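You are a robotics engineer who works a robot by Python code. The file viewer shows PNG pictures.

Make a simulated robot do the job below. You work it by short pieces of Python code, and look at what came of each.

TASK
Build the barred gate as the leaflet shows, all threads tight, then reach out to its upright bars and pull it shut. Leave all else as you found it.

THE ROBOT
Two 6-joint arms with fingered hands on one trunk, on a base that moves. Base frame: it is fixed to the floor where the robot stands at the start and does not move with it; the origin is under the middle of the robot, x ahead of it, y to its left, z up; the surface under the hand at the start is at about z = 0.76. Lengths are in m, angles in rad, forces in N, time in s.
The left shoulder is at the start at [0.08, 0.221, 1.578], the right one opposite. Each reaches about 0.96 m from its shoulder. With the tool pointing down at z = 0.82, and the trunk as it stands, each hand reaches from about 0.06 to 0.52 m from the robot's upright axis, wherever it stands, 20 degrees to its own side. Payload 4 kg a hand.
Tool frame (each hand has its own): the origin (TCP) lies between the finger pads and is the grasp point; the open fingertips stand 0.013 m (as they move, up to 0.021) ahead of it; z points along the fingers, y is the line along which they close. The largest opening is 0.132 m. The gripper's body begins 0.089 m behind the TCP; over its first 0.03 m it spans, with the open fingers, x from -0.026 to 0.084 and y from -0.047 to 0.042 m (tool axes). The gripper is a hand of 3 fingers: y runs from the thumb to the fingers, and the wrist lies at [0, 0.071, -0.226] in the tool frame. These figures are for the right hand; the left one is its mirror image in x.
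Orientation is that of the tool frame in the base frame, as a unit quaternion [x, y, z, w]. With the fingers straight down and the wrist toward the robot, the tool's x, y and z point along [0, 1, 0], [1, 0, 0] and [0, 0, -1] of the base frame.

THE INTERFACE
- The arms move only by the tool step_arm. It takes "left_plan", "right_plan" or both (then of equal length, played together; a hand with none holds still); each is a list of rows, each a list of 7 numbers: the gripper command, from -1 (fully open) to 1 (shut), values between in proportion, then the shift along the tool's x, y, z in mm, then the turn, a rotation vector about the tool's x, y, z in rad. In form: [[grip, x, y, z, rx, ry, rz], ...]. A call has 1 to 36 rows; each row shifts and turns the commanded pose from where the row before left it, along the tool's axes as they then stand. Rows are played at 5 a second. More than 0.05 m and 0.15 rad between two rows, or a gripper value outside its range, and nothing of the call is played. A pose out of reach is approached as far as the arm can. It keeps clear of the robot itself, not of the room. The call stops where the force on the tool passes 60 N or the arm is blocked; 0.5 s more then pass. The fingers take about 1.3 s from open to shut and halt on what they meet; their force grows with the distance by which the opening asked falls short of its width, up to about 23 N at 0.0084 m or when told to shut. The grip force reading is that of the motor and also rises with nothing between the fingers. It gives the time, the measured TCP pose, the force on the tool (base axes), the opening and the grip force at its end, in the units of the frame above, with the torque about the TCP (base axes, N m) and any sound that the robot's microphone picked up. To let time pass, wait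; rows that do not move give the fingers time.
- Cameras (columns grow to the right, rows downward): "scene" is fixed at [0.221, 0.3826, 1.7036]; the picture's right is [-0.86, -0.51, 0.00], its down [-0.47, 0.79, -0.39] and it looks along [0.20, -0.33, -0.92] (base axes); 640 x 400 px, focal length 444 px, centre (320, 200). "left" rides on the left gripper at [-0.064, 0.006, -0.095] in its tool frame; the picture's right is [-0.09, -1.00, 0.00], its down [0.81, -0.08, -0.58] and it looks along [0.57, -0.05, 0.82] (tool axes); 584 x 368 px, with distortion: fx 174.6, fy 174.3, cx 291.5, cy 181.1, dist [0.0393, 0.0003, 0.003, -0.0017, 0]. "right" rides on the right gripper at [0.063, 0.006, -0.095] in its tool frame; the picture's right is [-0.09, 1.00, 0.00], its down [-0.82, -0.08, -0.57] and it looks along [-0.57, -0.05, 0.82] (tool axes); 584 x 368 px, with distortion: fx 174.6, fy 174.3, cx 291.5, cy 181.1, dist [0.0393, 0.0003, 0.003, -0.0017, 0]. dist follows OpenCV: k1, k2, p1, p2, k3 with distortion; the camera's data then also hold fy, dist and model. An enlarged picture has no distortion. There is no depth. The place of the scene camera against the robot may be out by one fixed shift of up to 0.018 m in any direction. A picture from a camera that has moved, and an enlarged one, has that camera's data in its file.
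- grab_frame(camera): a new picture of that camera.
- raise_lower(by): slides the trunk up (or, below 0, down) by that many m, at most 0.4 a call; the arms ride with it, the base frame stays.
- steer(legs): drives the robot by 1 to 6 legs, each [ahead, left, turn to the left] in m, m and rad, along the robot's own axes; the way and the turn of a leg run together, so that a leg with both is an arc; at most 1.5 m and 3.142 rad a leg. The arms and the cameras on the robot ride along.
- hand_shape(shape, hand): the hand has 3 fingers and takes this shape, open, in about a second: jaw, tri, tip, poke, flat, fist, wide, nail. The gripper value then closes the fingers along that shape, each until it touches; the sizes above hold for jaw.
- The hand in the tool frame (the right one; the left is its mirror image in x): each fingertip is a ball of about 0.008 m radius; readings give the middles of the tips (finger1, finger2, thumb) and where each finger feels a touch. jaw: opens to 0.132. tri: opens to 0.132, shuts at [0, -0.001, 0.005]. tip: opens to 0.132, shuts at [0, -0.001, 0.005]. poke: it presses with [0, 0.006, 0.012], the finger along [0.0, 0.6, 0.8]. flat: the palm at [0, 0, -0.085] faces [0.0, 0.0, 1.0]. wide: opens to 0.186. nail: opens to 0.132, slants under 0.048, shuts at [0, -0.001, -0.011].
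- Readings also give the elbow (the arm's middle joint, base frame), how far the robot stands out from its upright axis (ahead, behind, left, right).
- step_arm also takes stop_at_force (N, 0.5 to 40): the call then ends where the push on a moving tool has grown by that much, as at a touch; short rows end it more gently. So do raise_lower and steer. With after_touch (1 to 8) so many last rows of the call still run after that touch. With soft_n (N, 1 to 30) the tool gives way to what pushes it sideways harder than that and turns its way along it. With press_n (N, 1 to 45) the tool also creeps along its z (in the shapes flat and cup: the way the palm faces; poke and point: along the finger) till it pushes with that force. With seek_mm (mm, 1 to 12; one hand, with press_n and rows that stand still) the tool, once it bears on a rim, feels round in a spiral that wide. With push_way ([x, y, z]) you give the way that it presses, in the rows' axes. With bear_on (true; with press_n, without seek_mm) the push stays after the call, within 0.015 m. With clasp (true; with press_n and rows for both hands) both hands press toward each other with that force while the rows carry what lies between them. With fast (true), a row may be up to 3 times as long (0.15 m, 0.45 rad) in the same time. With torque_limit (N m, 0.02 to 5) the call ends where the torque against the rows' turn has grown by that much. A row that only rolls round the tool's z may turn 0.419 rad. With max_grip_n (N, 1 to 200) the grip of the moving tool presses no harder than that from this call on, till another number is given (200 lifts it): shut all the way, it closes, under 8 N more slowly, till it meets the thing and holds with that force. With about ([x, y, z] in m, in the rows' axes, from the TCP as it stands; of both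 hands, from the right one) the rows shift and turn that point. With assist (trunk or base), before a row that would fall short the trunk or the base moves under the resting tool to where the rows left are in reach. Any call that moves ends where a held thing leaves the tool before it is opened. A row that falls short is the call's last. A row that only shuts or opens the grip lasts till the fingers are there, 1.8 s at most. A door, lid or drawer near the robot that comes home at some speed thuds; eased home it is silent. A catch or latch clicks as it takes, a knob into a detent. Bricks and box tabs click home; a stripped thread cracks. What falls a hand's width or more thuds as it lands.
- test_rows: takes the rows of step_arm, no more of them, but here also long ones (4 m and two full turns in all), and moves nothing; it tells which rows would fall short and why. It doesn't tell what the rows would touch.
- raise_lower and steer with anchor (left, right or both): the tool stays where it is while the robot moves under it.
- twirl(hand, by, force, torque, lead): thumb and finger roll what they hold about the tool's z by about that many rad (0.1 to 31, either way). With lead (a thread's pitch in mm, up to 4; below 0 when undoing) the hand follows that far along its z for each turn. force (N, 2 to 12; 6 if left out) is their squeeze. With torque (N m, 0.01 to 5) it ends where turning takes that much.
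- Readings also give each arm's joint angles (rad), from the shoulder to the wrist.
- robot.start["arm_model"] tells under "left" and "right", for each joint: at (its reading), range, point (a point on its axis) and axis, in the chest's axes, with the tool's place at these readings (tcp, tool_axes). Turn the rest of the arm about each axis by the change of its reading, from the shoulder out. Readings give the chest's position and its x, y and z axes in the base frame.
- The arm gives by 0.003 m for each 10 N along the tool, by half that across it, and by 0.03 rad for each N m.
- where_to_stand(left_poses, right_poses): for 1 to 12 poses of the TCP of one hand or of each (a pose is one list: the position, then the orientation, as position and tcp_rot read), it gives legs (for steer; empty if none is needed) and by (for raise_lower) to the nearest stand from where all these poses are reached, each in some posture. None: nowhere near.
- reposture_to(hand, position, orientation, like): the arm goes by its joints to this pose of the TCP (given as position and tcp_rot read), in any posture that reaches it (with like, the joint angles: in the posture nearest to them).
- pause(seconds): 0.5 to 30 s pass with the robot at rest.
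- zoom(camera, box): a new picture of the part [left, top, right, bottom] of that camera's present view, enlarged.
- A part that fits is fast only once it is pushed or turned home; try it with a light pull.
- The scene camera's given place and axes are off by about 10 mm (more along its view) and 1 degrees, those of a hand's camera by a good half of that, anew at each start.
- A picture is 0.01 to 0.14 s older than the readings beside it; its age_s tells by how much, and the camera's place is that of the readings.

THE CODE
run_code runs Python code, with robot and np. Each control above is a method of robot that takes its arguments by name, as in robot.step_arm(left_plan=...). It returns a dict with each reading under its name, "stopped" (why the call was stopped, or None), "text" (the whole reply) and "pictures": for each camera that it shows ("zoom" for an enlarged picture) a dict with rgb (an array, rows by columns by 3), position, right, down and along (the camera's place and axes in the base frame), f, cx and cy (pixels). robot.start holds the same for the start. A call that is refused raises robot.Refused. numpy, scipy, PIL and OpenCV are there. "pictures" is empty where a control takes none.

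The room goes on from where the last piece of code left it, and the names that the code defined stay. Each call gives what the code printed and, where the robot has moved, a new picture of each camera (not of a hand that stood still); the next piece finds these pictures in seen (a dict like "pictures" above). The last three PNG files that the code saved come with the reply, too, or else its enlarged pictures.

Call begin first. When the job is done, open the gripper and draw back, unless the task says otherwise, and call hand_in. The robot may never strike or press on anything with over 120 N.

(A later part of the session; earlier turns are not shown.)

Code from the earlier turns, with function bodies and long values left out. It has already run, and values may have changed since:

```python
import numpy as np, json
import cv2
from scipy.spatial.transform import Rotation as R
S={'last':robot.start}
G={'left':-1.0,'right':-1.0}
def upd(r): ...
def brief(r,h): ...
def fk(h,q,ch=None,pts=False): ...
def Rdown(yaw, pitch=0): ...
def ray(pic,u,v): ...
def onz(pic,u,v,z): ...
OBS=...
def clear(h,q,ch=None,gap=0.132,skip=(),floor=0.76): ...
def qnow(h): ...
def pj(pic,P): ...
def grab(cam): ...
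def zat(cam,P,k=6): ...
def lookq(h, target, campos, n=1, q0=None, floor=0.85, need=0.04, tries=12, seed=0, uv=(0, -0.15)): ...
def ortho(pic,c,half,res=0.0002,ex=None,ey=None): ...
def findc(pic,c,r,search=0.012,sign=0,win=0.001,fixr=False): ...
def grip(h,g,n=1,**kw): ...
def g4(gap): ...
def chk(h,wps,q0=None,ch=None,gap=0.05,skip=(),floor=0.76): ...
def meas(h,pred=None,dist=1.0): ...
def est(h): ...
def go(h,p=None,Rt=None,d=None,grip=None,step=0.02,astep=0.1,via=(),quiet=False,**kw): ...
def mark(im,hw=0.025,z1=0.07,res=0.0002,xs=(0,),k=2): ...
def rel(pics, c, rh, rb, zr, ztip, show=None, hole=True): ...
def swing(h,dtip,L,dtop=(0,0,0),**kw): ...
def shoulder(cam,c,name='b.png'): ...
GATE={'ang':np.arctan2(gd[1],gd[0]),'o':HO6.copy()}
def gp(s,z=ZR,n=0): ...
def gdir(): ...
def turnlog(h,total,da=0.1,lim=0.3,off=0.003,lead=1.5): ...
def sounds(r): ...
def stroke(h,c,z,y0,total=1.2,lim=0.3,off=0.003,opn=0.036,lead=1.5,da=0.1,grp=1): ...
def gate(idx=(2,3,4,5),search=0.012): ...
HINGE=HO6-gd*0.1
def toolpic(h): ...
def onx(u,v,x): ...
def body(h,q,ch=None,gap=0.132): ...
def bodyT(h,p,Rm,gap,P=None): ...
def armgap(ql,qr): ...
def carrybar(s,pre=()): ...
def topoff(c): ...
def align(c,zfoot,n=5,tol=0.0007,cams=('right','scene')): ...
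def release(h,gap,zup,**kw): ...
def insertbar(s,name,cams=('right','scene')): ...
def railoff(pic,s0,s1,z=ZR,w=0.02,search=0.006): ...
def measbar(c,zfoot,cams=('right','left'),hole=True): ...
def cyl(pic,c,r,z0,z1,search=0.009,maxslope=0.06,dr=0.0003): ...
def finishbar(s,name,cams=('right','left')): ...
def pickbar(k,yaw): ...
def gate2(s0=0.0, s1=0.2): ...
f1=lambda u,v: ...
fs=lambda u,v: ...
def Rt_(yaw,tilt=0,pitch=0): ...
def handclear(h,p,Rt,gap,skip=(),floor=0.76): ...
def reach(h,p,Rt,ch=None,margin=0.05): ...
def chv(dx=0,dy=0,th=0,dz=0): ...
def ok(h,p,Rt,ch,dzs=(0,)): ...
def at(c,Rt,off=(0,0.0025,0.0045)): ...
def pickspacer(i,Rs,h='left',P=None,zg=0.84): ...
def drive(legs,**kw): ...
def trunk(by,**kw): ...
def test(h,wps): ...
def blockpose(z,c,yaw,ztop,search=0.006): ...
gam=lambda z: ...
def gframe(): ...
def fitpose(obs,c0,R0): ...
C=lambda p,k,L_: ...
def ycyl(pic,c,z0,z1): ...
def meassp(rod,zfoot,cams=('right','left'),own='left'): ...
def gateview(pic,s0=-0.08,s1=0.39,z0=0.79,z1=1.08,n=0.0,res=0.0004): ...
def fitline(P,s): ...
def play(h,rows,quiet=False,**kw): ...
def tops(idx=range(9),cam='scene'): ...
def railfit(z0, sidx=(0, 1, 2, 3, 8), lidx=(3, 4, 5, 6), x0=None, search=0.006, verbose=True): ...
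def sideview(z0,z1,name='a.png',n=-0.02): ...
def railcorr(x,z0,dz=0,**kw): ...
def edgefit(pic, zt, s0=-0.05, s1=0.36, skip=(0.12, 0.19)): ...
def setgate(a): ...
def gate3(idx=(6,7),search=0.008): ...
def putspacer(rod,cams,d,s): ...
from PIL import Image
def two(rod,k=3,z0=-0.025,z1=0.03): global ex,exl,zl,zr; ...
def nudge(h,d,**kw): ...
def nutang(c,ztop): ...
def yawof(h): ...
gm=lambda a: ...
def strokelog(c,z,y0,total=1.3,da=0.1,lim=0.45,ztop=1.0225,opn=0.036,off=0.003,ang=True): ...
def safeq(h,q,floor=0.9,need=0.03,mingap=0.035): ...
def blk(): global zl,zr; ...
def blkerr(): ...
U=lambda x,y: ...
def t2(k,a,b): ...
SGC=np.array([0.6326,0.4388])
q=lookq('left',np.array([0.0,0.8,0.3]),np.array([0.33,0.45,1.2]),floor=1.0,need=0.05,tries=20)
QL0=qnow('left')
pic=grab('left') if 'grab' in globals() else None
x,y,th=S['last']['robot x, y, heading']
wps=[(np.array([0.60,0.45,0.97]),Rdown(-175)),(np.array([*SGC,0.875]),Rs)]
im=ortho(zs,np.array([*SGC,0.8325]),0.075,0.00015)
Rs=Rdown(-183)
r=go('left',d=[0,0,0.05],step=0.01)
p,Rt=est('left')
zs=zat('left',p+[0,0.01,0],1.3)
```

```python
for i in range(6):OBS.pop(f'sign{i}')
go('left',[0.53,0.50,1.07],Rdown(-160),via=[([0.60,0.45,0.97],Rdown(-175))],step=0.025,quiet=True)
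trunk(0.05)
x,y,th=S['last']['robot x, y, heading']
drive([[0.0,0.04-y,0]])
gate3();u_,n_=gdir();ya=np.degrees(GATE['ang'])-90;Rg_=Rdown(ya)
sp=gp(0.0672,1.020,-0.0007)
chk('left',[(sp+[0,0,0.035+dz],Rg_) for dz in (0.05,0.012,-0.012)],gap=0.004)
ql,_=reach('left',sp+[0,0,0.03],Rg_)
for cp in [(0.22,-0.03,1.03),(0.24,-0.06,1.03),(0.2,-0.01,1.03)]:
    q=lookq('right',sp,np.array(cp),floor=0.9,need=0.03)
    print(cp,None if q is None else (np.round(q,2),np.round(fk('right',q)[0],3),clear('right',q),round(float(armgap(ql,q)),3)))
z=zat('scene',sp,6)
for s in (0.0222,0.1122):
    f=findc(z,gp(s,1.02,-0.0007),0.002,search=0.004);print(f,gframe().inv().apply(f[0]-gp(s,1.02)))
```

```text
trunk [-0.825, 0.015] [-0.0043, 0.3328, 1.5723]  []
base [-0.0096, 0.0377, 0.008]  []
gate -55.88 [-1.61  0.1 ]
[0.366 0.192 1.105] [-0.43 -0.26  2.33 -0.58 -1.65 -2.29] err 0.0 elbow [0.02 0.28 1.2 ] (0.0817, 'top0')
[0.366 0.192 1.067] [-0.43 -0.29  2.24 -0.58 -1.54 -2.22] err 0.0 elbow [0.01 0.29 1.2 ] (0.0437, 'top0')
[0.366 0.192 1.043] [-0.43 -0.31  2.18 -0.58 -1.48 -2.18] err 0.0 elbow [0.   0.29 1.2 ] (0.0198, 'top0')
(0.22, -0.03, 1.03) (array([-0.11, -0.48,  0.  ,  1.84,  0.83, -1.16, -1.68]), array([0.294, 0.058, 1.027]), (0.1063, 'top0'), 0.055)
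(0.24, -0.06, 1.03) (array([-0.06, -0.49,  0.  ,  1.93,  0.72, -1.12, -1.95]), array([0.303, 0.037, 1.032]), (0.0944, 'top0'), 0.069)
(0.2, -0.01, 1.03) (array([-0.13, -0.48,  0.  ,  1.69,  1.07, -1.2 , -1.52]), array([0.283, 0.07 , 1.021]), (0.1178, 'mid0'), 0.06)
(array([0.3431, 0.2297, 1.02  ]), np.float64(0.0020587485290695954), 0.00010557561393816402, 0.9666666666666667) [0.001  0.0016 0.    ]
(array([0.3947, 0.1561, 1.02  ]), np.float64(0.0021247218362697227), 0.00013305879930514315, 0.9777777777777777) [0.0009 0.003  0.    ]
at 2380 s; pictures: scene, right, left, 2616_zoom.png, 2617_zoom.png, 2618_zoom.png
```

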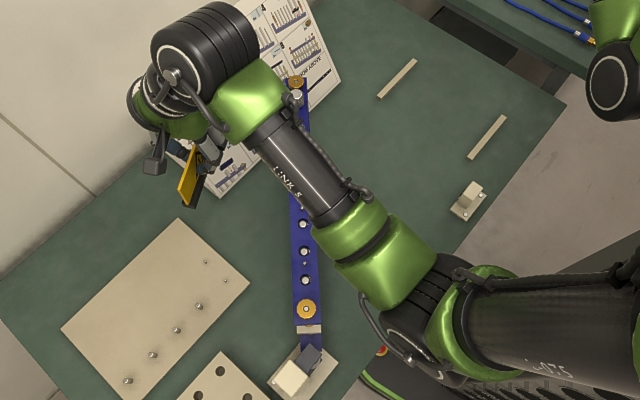

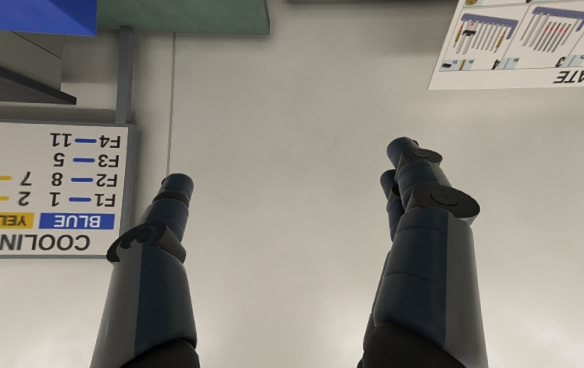

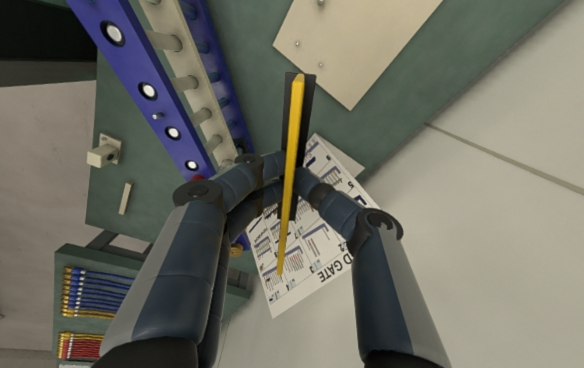

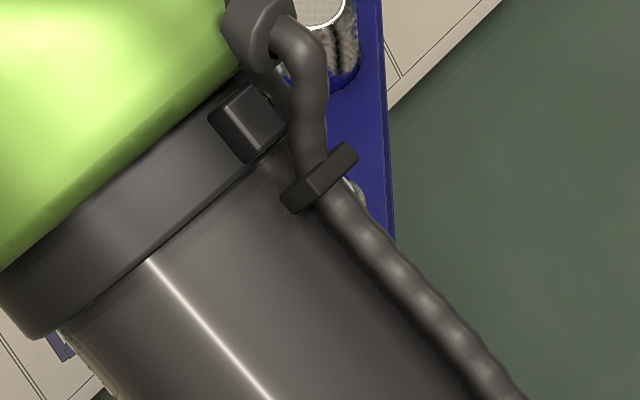

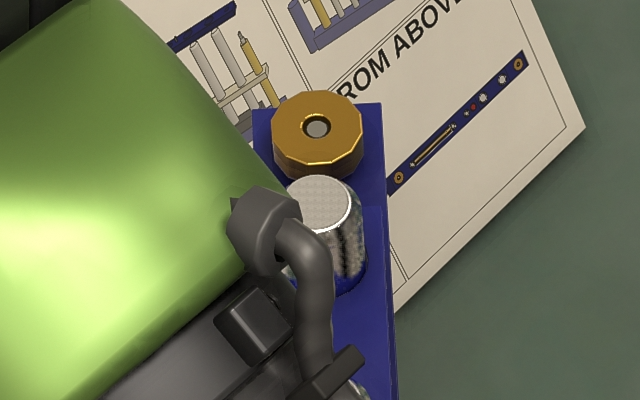

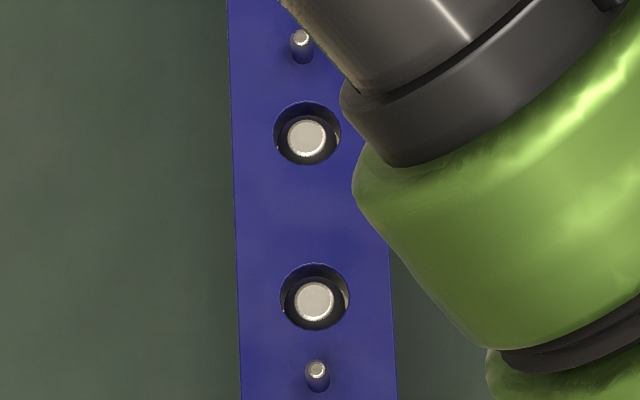

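```python
setgate(np.radians(-55.03));u_,n_=gdir();ya=np.degrees(GATE['ang'])-90;Rg_=Rdown(ya)
sp=np.array([0.3689,0.1929,1.020]);print(gframe().inv().apply(sp-gp(0,1.02)))
q=lookq('right',sp,np.array((0.21,0.0,1.025)),floor=0.9,need=0.03);print(q,armgap(ql,q));safeq('right',q)
go('left',sp+[0,0,0.035+0.045],Rg_,via=[(gp(0.05,1.11,0.07),Rg_)],step=0.025)
go('left',sp+[0,0,0.035+0.016],Rg_,step=0.01,stop_at_force=2.5)
zr=zat('right',sp+[0,0,0.025],2.6);zl=zat('left',sp-0.02*u_+[0,0,0.02],1.6)
Image.fromarray(gm(zr['rgb'])).resize((1168,744)).save('a.png');Image.fromarray(gm(zl['rgb'])).resize((1168,744)).save('b.png')
def sgv(n=-0.009):
    im=gateview(zr,-0.02,0.16,0.995,1.12,n=n,res=0.00015)
    for s in (0.0075,0.0225,0.1125,0.1275):im[::4,int(round((s+0.02)/0.00015))]=(255,0,0)
    return gm(im)
Image.fromarray(sgv()).save('c.png')
```

```text
[ 0.0681 -0.0002  0.    ]
[-0.2313 -0.4938  0.      1.7751  0.9348 -1.0194 -1.5316] 0.04073844615662059
min arm gap 0.121
left t 2386.8 p [0.3686 0.194  1.1007] err mm [-0.3  1.1  0.7] rot mrad [ 4. -3. -2.] F [-0.7, -0.7, -0.1] M [0.0, 0.01, 0.01] gap 0.0003 gf 15.8 
left t 2388.6 p [0.3689 0.1927 1.0706] err mm [-0.  -0.2 -0.4] rot mrad [-1.  3.  3.] F [-0.2, 1.3, -0.5] M [0.01, -0.02, 0.02] gap 0.0003 gf 15.9
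at 2389 s; pictures: scene, right, left, a.png, b.png, c.png
```

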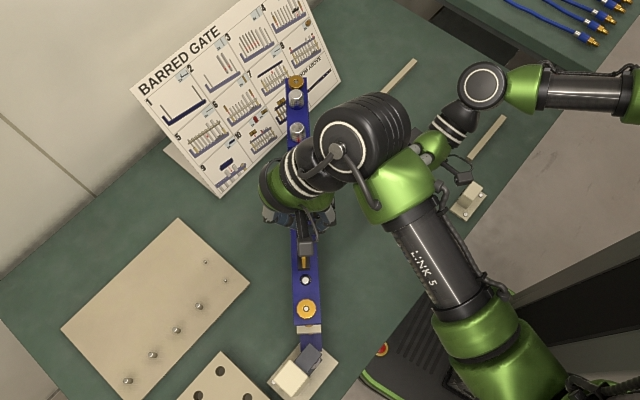

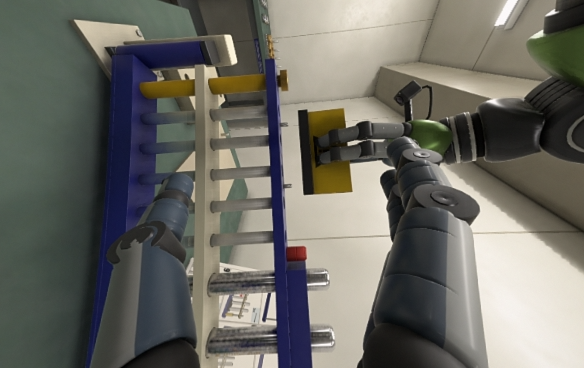

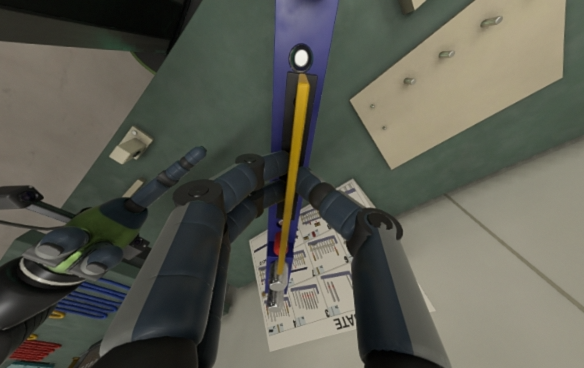

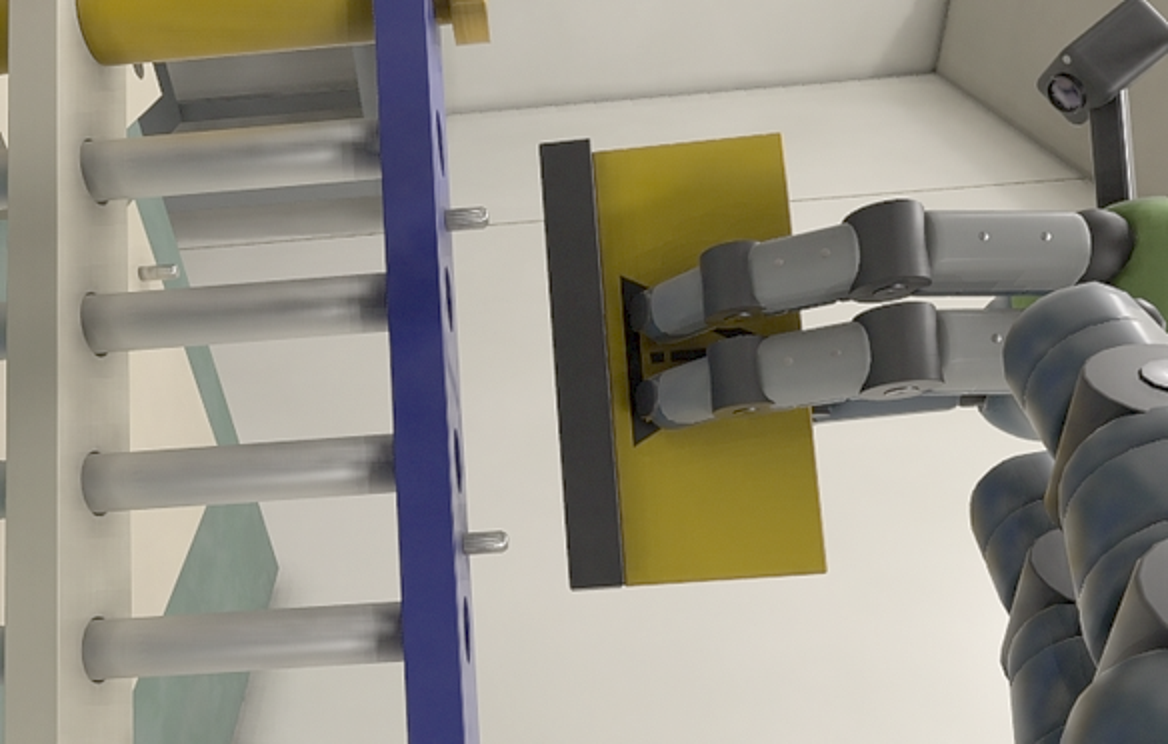

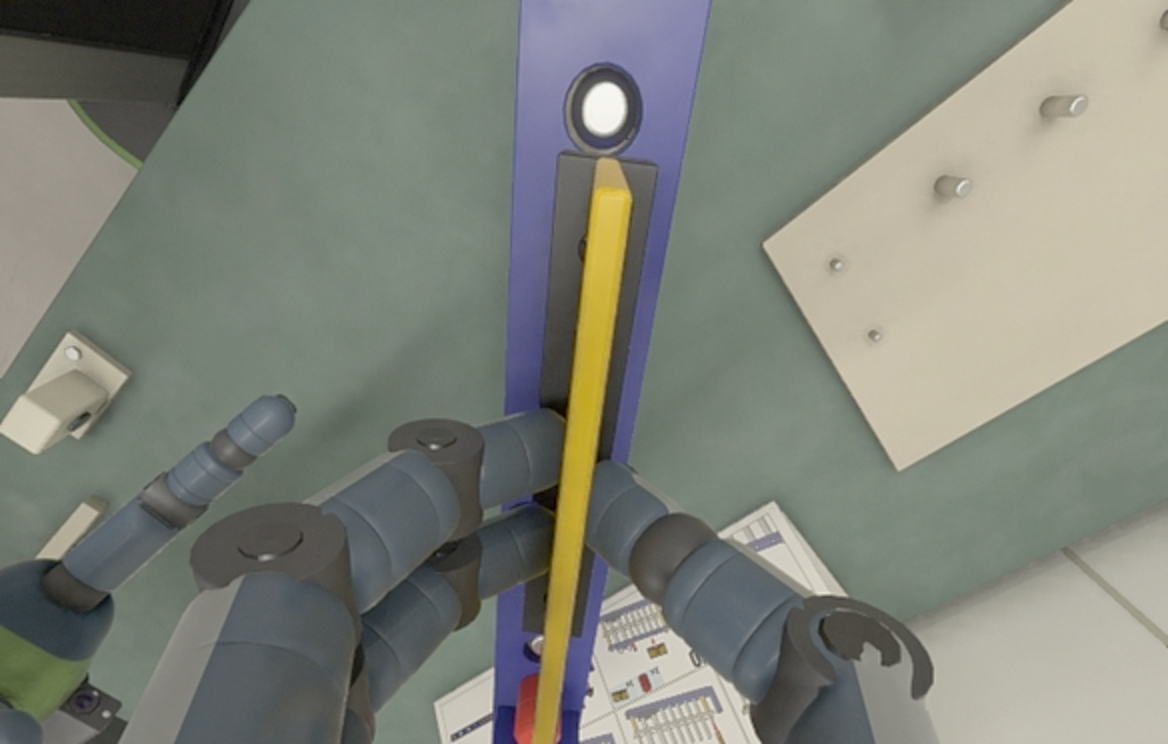

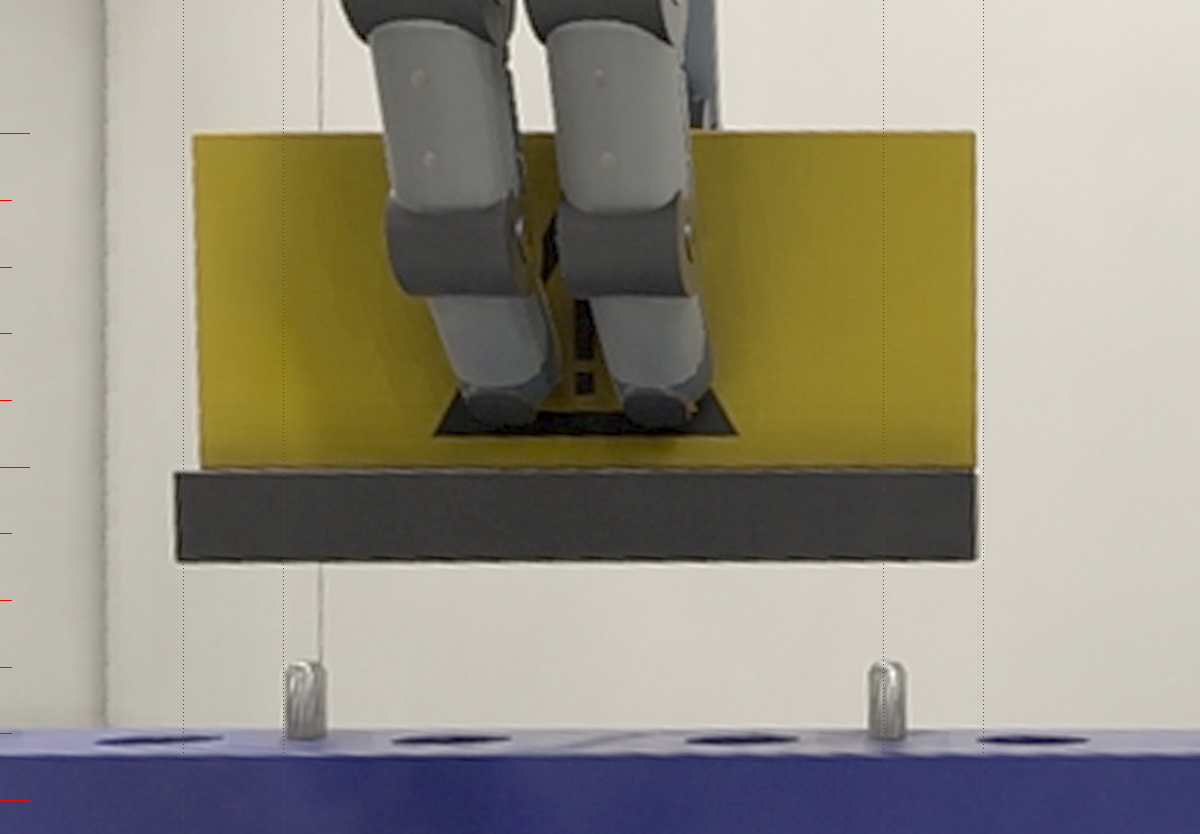

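```python
C=lambda p,k,L_:[(p,np.array(P),(np.array(uv)+0.5)/k-0.5) for P,uv in L_]
a_,b_,hf,H=0.060,0.009,0.0133,0.0655
oR=C(zr,2,[((-a_,-b_,0),(540,144)),((a_,-b_,0),(571,590)),((-a_,-b_,hf),(589,139)),((a_,-b_,hf),(621,586)),((-a_,-0.002,H),(780,133)),((a_,-0.002,H),(826,573))])
oL=C(zl,2,[((-a_,-b_,hf),(559,152)),((-a_,b_,hf),(657,164)),((a_,-b_,hf),(523,633)),((a_,b_,hf),(582,636)),((-a_,-0.002,H),(595,188)),((-a_,0.002,H),(632,193))])
GF=gframe();c0,R0,e=fitpose(oR+oL,sp+[0,0,0.016],GF)
print('foot',GF.inv().apply(c0-gp(0.0675,1.02)),'rot',np.degrees((GF.inv()*R0).as_rotvec()),e)
# rail and pins as the same cameras see them
print('hole B6 (left)',GF.inv().apply(findc(zl,gp(0,1.0078),0.009,search=0.004)[0]-gp(0,1.0078)))
for uv in((519,5),(503,500),(711,5),(632,450)):print('rail edge',GF.inv().apply(onz(zl,(uv[0]+.5)/2-.5,(uv[1]+.5)/2-.5,1.0078)-gp(0,1.0078)))
for uv in((487,217),(508,541)):
    o,d=ray(zr,(uv[0]+.5)/2-.5,(uv[1]+.5)/2-.5);t=((gp(0)-o)@n_)/(d@n_);print('pin',GF.inv().apply(o+t*d-gp(0,1.02)))
```

```text
foot [-0.0002 -0.0005  0.0161] rot [2.1254 0.2355 0.1694] 0.6238983910154894
hole B6 (left) [ 0.001  -0.0013  0.    ]
rail edge [-0.0155 -0.0212  0.    ]
rail edge [ 0.1095 -0.0199  0.    ]
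rail edge [-0.0197  0.0188  0.    ]
rail edge [0.0864 0.0196 0.    ]
pin [ 0.0217 -0.      0.0002]
pin [0.1123 0.     0.0005]
at 2389 s; pictures: none, as the robot has not moved
```

```python
p,Rt=est('left');dR=R.from_rotvec(GF.apply(np.radians([-2.1,-0.24,0.25])))
r=go('left',c0+dR.apply(p-c0)+GF.apply([-0.0002,0,-0.013]),dR*Rt,step=0.003,astep=0.02,stop_at_force=2.5)
def sgl():
    global zr,zl
    zr=zat('right',sp+[0,0,0.015],2.8);zl=zat('left',sp-0.035*u_+[0,0,0.0],2.2)
    Image.fromarray(sgv()).save('c.png');Image.fromarray(gm(zl['rgb'])).resize((1168,744)).save('b.png')
sgl()
zf=est('left')[0][2]-0.0345+0.0133
a=ortho(zl,gp(0.03,zf),0.035,0.0001,ex=u_,ey=-n_);b=ortho(zl,gp(0.03,1.0078),0.035,0.0001,ex=u_,ey=-n_)
for im in(a,b):im[350,::3]=(255,0,0)
Image.fromarray(gm(np.hstack([a,b]))).save('a.png')
```

```text
left t 2390.0 p [0.3697 0.1938 1.0575] err mm [-0.   0.1 -0.1] rot mrad [-3. -1. -1.] F [0.7, -0.9, -0.8] M [-0.01, 0.0, 0.01] gap 0.0003 gf 15.8
at 2390 s; pictures: scene, left, c.png, b.png, a.png
```

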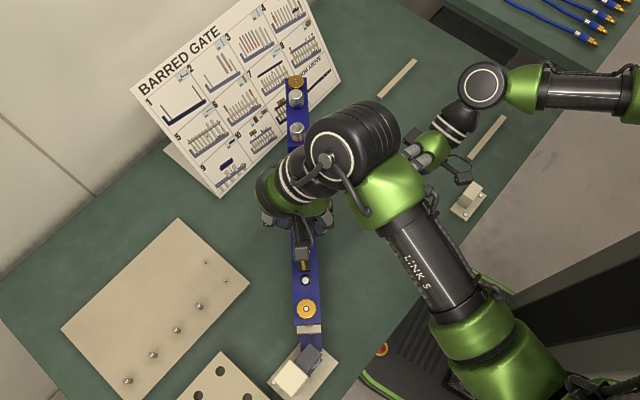

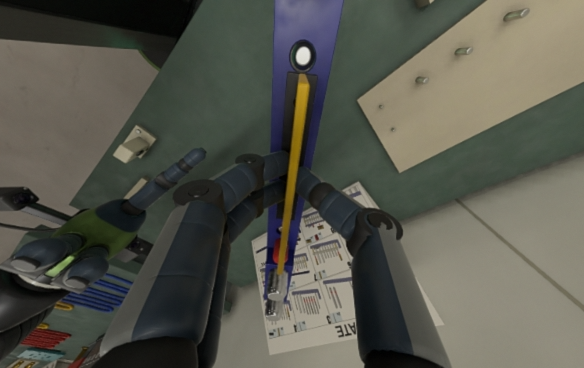

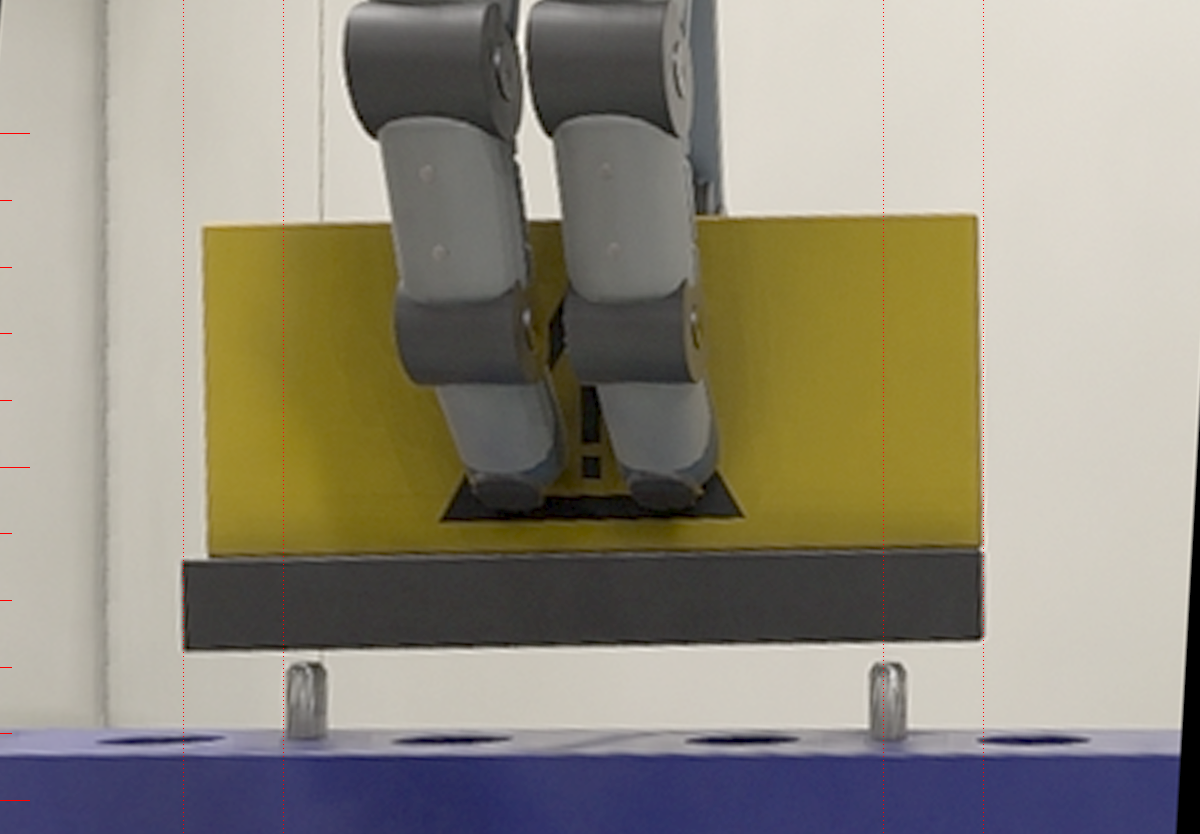

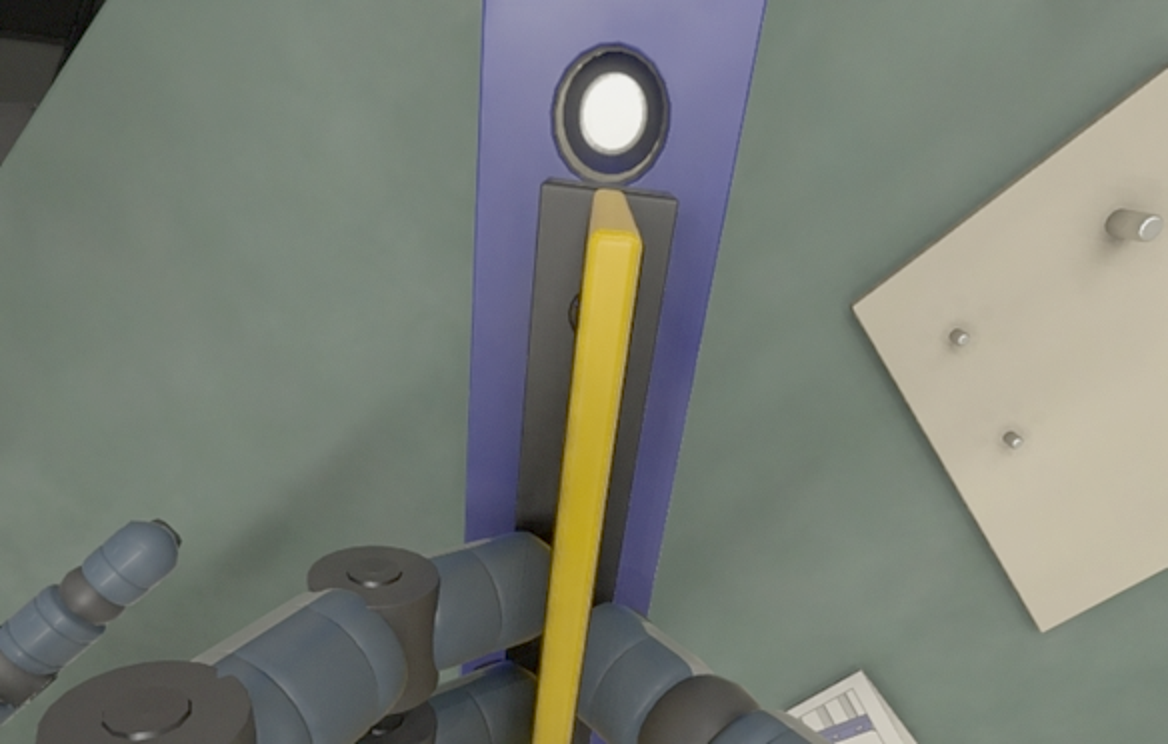

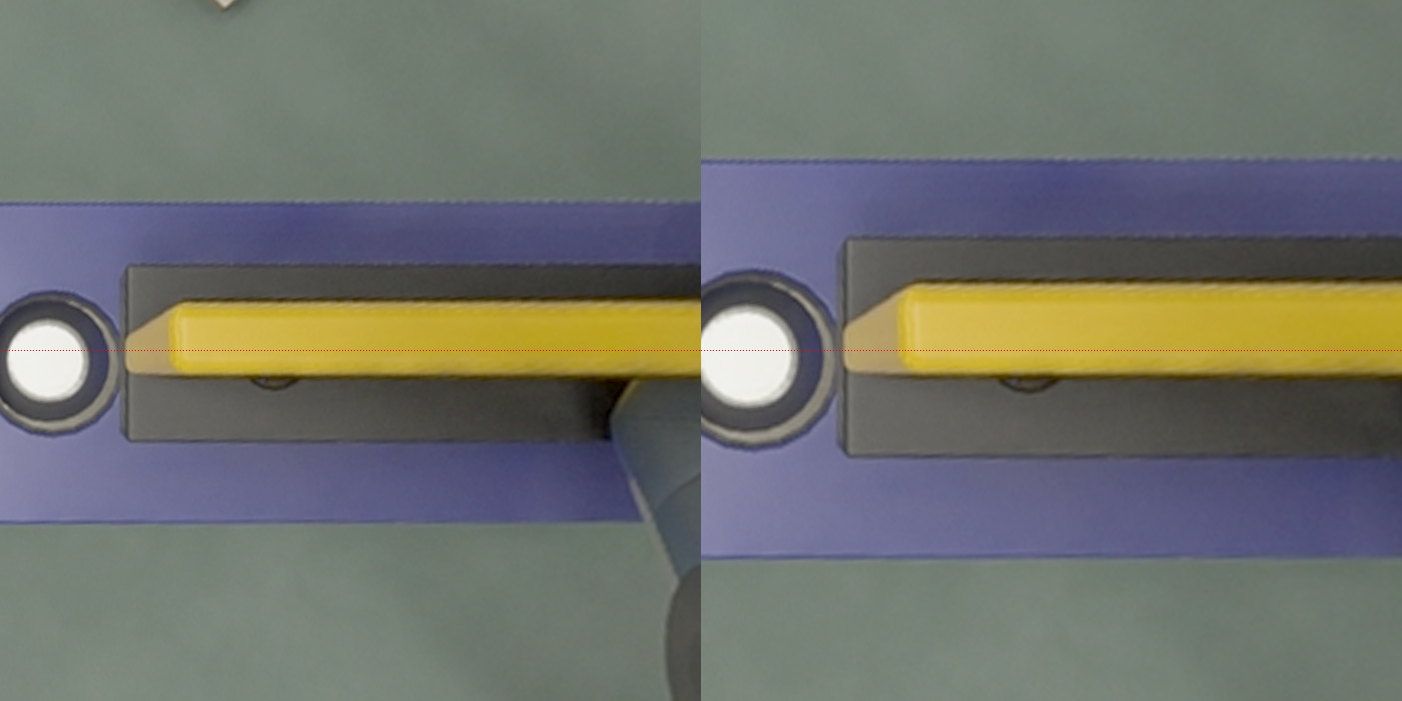

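```python
p,Rt=est('left');cs=gp(0.0674,1.0225);dR=R.from_rotvec(GF.apply(np.radians([0,0.7,0])))
r=go('left',cs+dR.apply(p-cs)+GF.apply([-0.0002,-0.0004,-0.0005]),dR*Rt,step=0.003,astep=0.02)
r=nudge('left',[0,0,-0.017],mm=0.6,stop_at_force=4,rest=2)
sgl()
```

```text
left t 2390.6 p [0.3696 0.1932 1.0567] err mm [ 0.1 -0.2 -0.2] rot mrad [-1. -0. -0.] F [0.7, 0.6, -0.2] M [0.0, -0.02, 0.01] gap 0.0003 gf 15.4 
p [0.369  0.1925 1.0425] F [2.7, -0.5, 3.0] M [-0.03, -0.03, 0.01] gap 0.0003 stopped in row 27 (left hand): the force on the tool changed by as much as was asked; the commanded pose now lies on the row's line, as far along as the tool got ['heard: snap']
at 2397 s; pictures: scene, left, c.png, b.png
```

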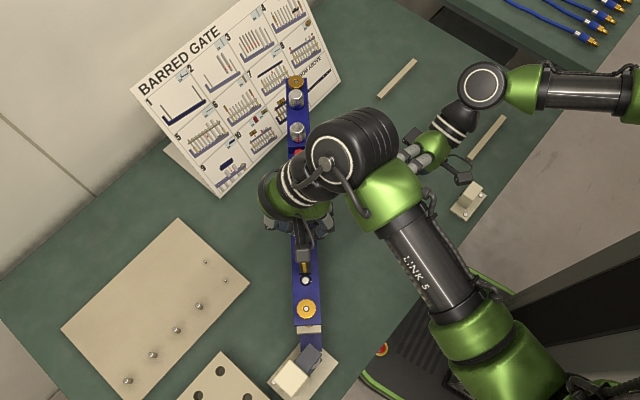

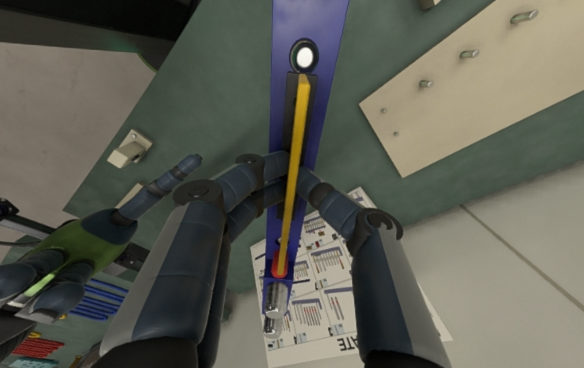

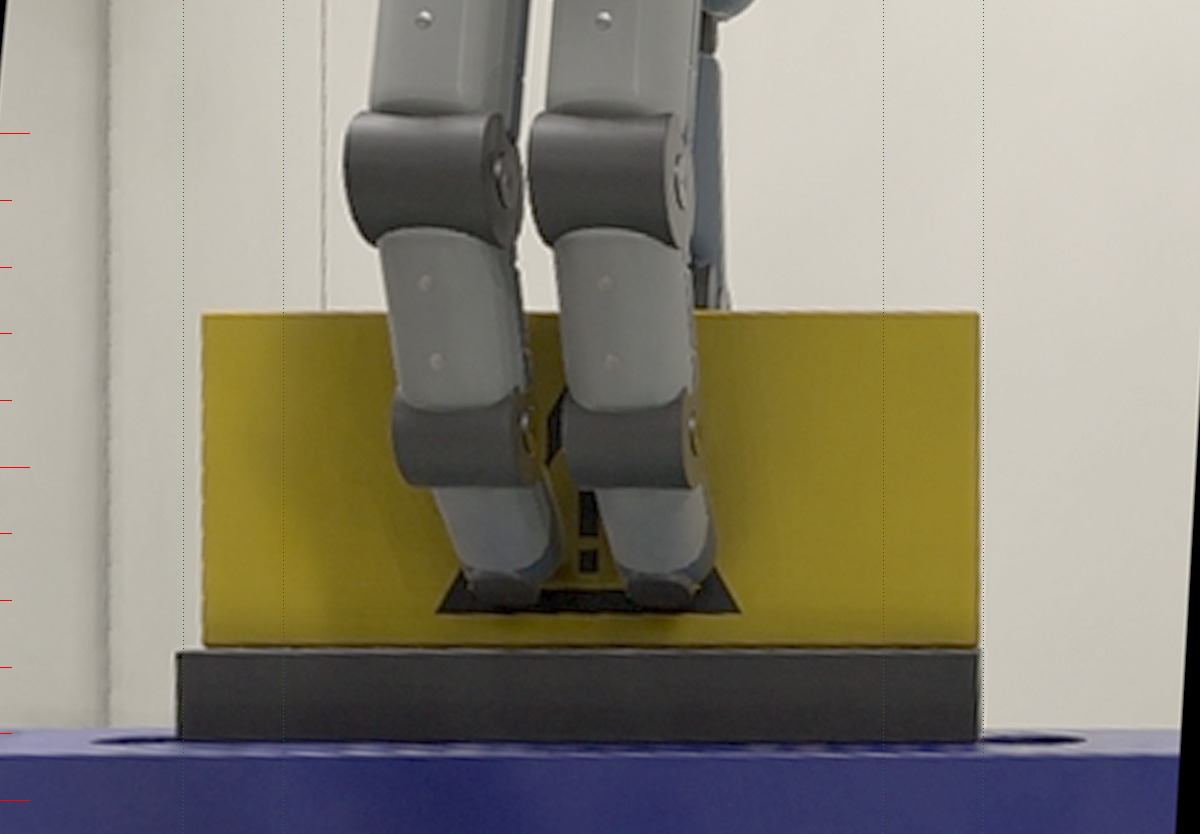

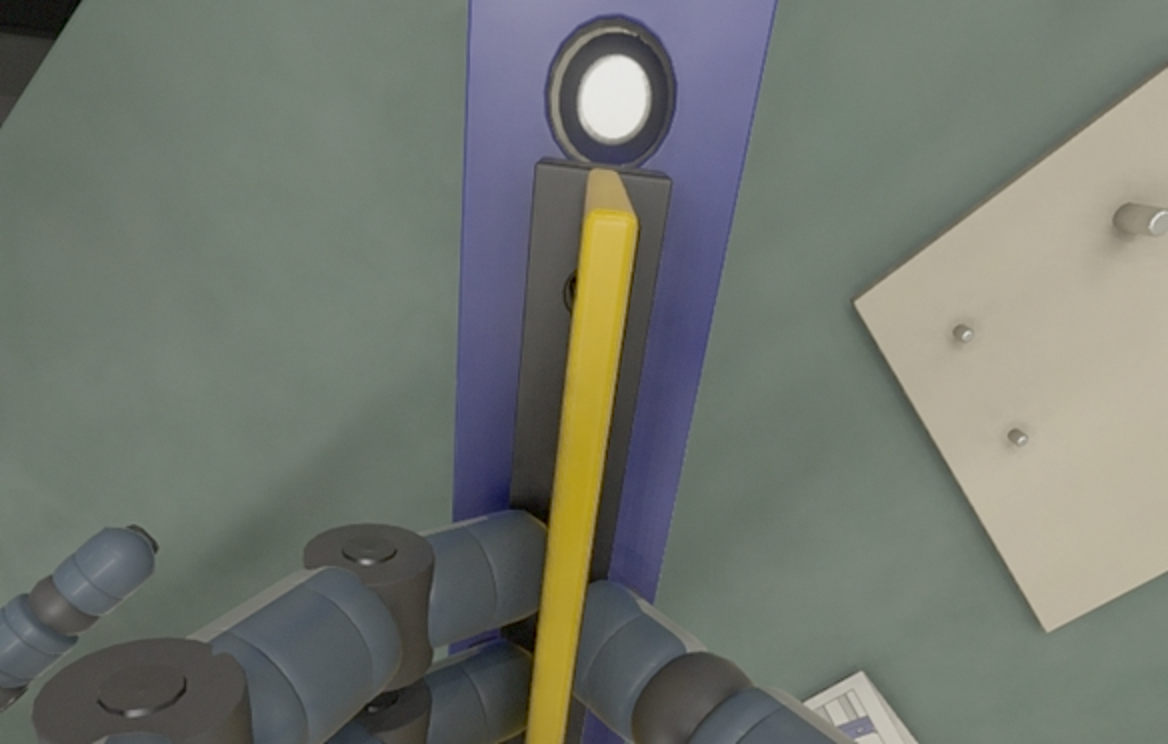

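```python
r=nudge('left',[0,0,-0.003],mm=0.4,stop_at_force=5)
r=nudge('left',[0,0,0.004],mm=0.4,stop_at_force=5)
r=grip('left',g4(0.04),2,max_grip_n=200);print(sounds(r))
go('left',d=[0,0,0.075],step=0.012)
go('left',[0.50,0.36,1.14],Rdown(-150),quiet=True)
for i,zz in enumerate((1.014,1.03,1.04,1.05,1.06,1.069)):
    OBS[f'sign{i}']=(gp(0.01,zz),gp(0.125,zz),0.009 if i==0 else 0.004)
gate3()
zr=zat('right',gp(0.15,0.95),1.05)
pic=grab('right')
Image.fromarray(gm(gateview(pic,-0.14,0.40,0.76,1.09,n=0,res=0.00045))).save('a.png')
z=zat('scene',np.array([0.3,0.0,0.8]),1.8);Image.fromarray(gm(z['rgb'])).resize((1280,800)).save('b.png')
z=zat('scene',np.array([0.14,-0.13,0.8]),6);Image.fromarray(gm(z['rgb'])).resize((1280,800)).save('c.png')
```

```text
p [0.369  0.1926 1.0409] F [1.6, -1.0, 6.7] M [-0.03, 0.01, -0.01] gap 0.0003  []
p [0.3691 0.1927 1.044 ] F [0.1, -1.1, -2.3] M [0.0, -0.03, -0.02] gap 0.0003  []
[]
left t 2404.5 p [0.3685 0.1921 1.1182] err mm [-0.6 -0.6 -0.8] rot mrad [ 1. -0.  0.] F [0.5, 0.5, -0.2] M [0.02, 0.01, 0.01] gap 0.0393 gf 0.1 
gate -55.06 [-0.04 -0.03]
at 2407 s; pictures: scene, left, a.png, b.png, c.png
```

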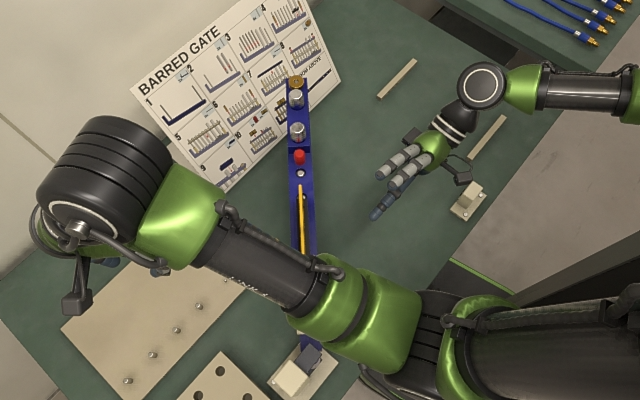

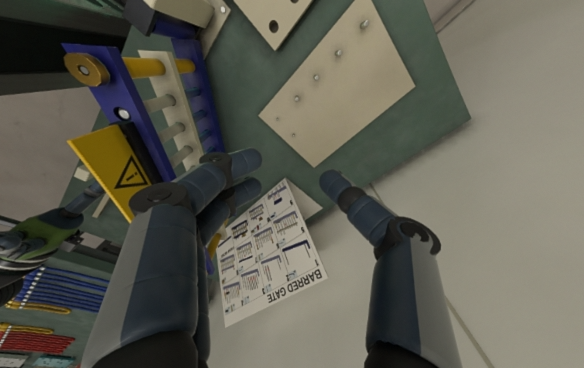

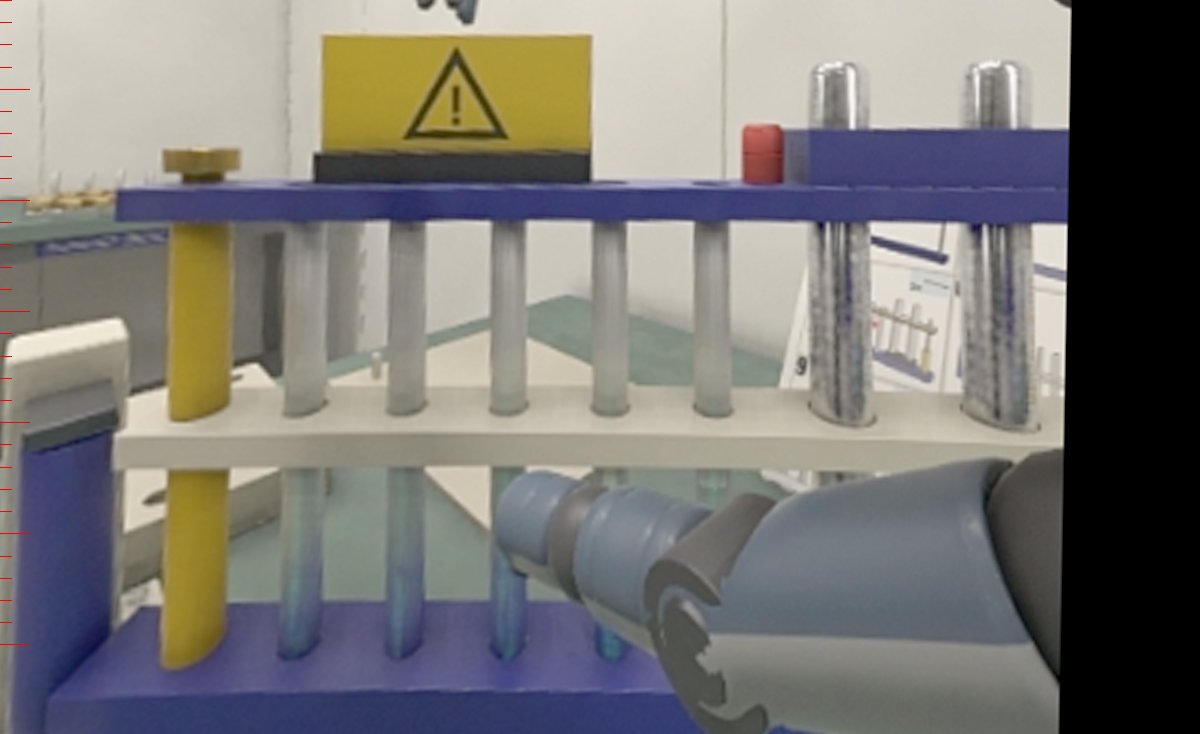

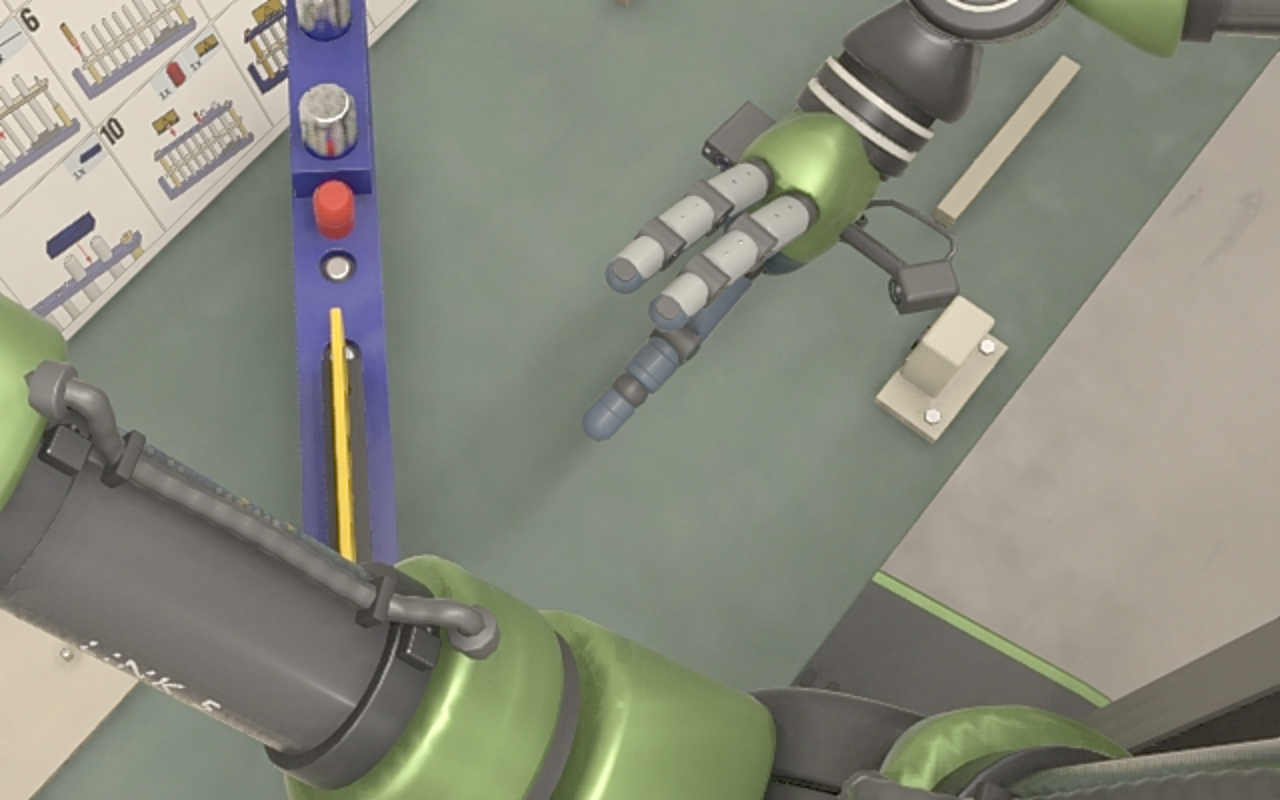

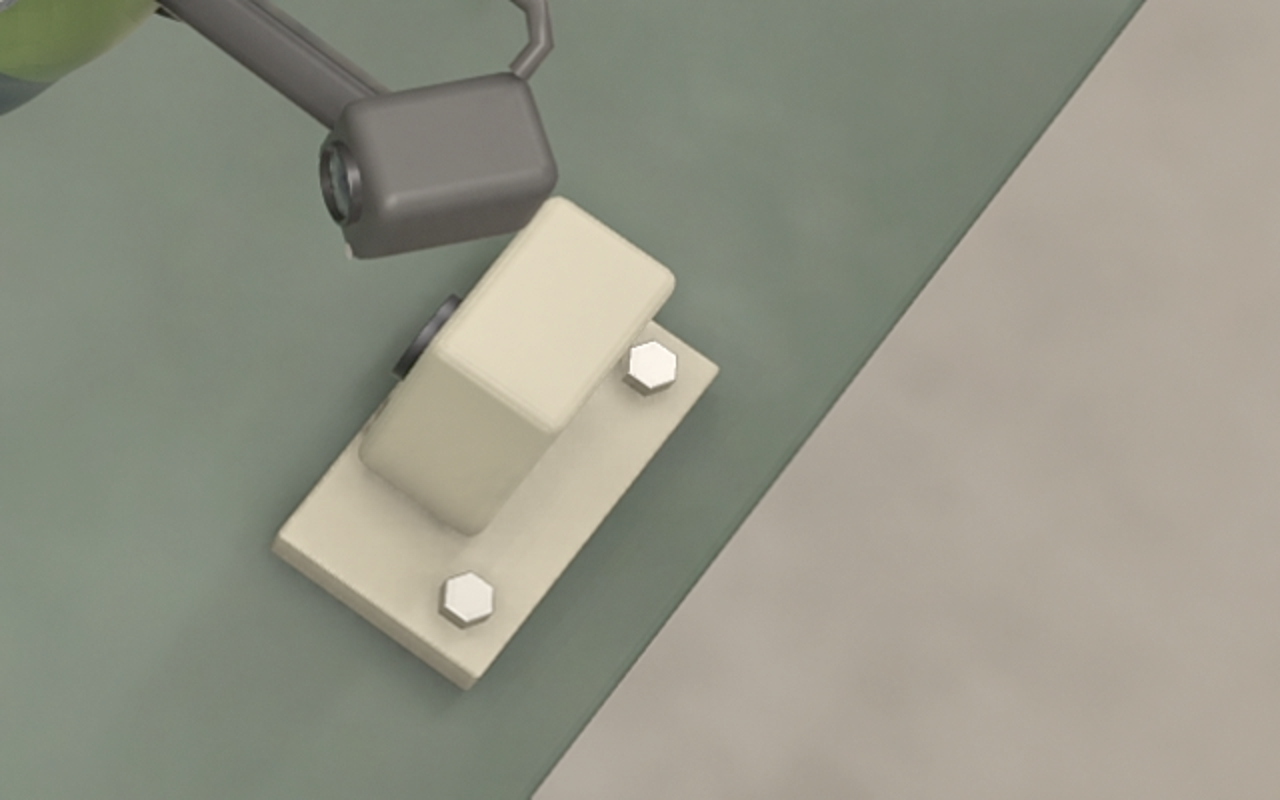

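```python
zs=zat('scene',np.array([0.14,-0.13,0.8]),6)
q=lookq('right',np.array([0.14,-0.13,0.8]),np.array([0.33,-0.18,0.93]),floor=0.82,need=0.03,tries=25);print(q)
if q is None:
    q=lookq('right',np.array([0.14,-0.13,0.8]),np.array([0.26,-0.25,1.0]),floor=0.84,need=0.03,tries=25);print(q)
pic=grab('scene')
for uv in [(380,97),(414,60),(471,158),(504,116)]:
    P=onz(pic,*uv,0.77);print(uv,P,'radius',np.linalg.norm(P[:2]-HINGE[:2]).round(3),'heading',np.degrees(np.arctan2(*(P[:2]-HINGE[:2])[::-1])).round(1))
for nme,uv,z_ in [('plate a',(275,540),0.765),('plate b',(468,680),0.765),('plate c',(718,368),0.765),('bumper1',(398,372),0.79),('bumper2',(452,297),0.79)]:
    P=onz(zs,(uv[0]+.5)/2-.5,(uv[1]+.5)/2-.5,z_);print(nme,P,'radius',np.linalg.norm(P[:2]-HINGE[:2]).round(3),'heading',np.degrees(np.arctan2(*(P[:2]-HINGE[:2])[::-1])).round(1))
```

```text
[ 0.2202 -0.2695  0.      1.5851  0.6746 -1.7503  1.7809]
(380, 97) [ 0.4527 -0.2688  0.77  ] radius 0.626 heading -73.3
(414, 60) [ 0.4334 -0.4132  0.77  ] radius 0.761 heading -77.8
(471, 158) [ 0.1949 -0.2286  0.77  ] radius 0.565 heading -97.9
(504, 116) [ 0.1744 -0.374   0.77  ] radius 0.712 heading -97.9
plate a [ 0.1819 -0.0902  0.765 ] radius 0.431 heading -102.2
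plate b [ 0.1411 -0.0835  0.765 ] radius 0.435 heading -107.6
plate c [ 0.1273 -0.1634  0.765 ] radius 0.515 heading -106.4
bumper1 [ 0.1783 -0.1184  0.79  ] radius 0.459 heading -101.9
bumper2 [ 0.1762 -0.1369  0.79  ] radius 0.478 heading -101.7
at 2407 s; pictures: 2657_zoom.png
```

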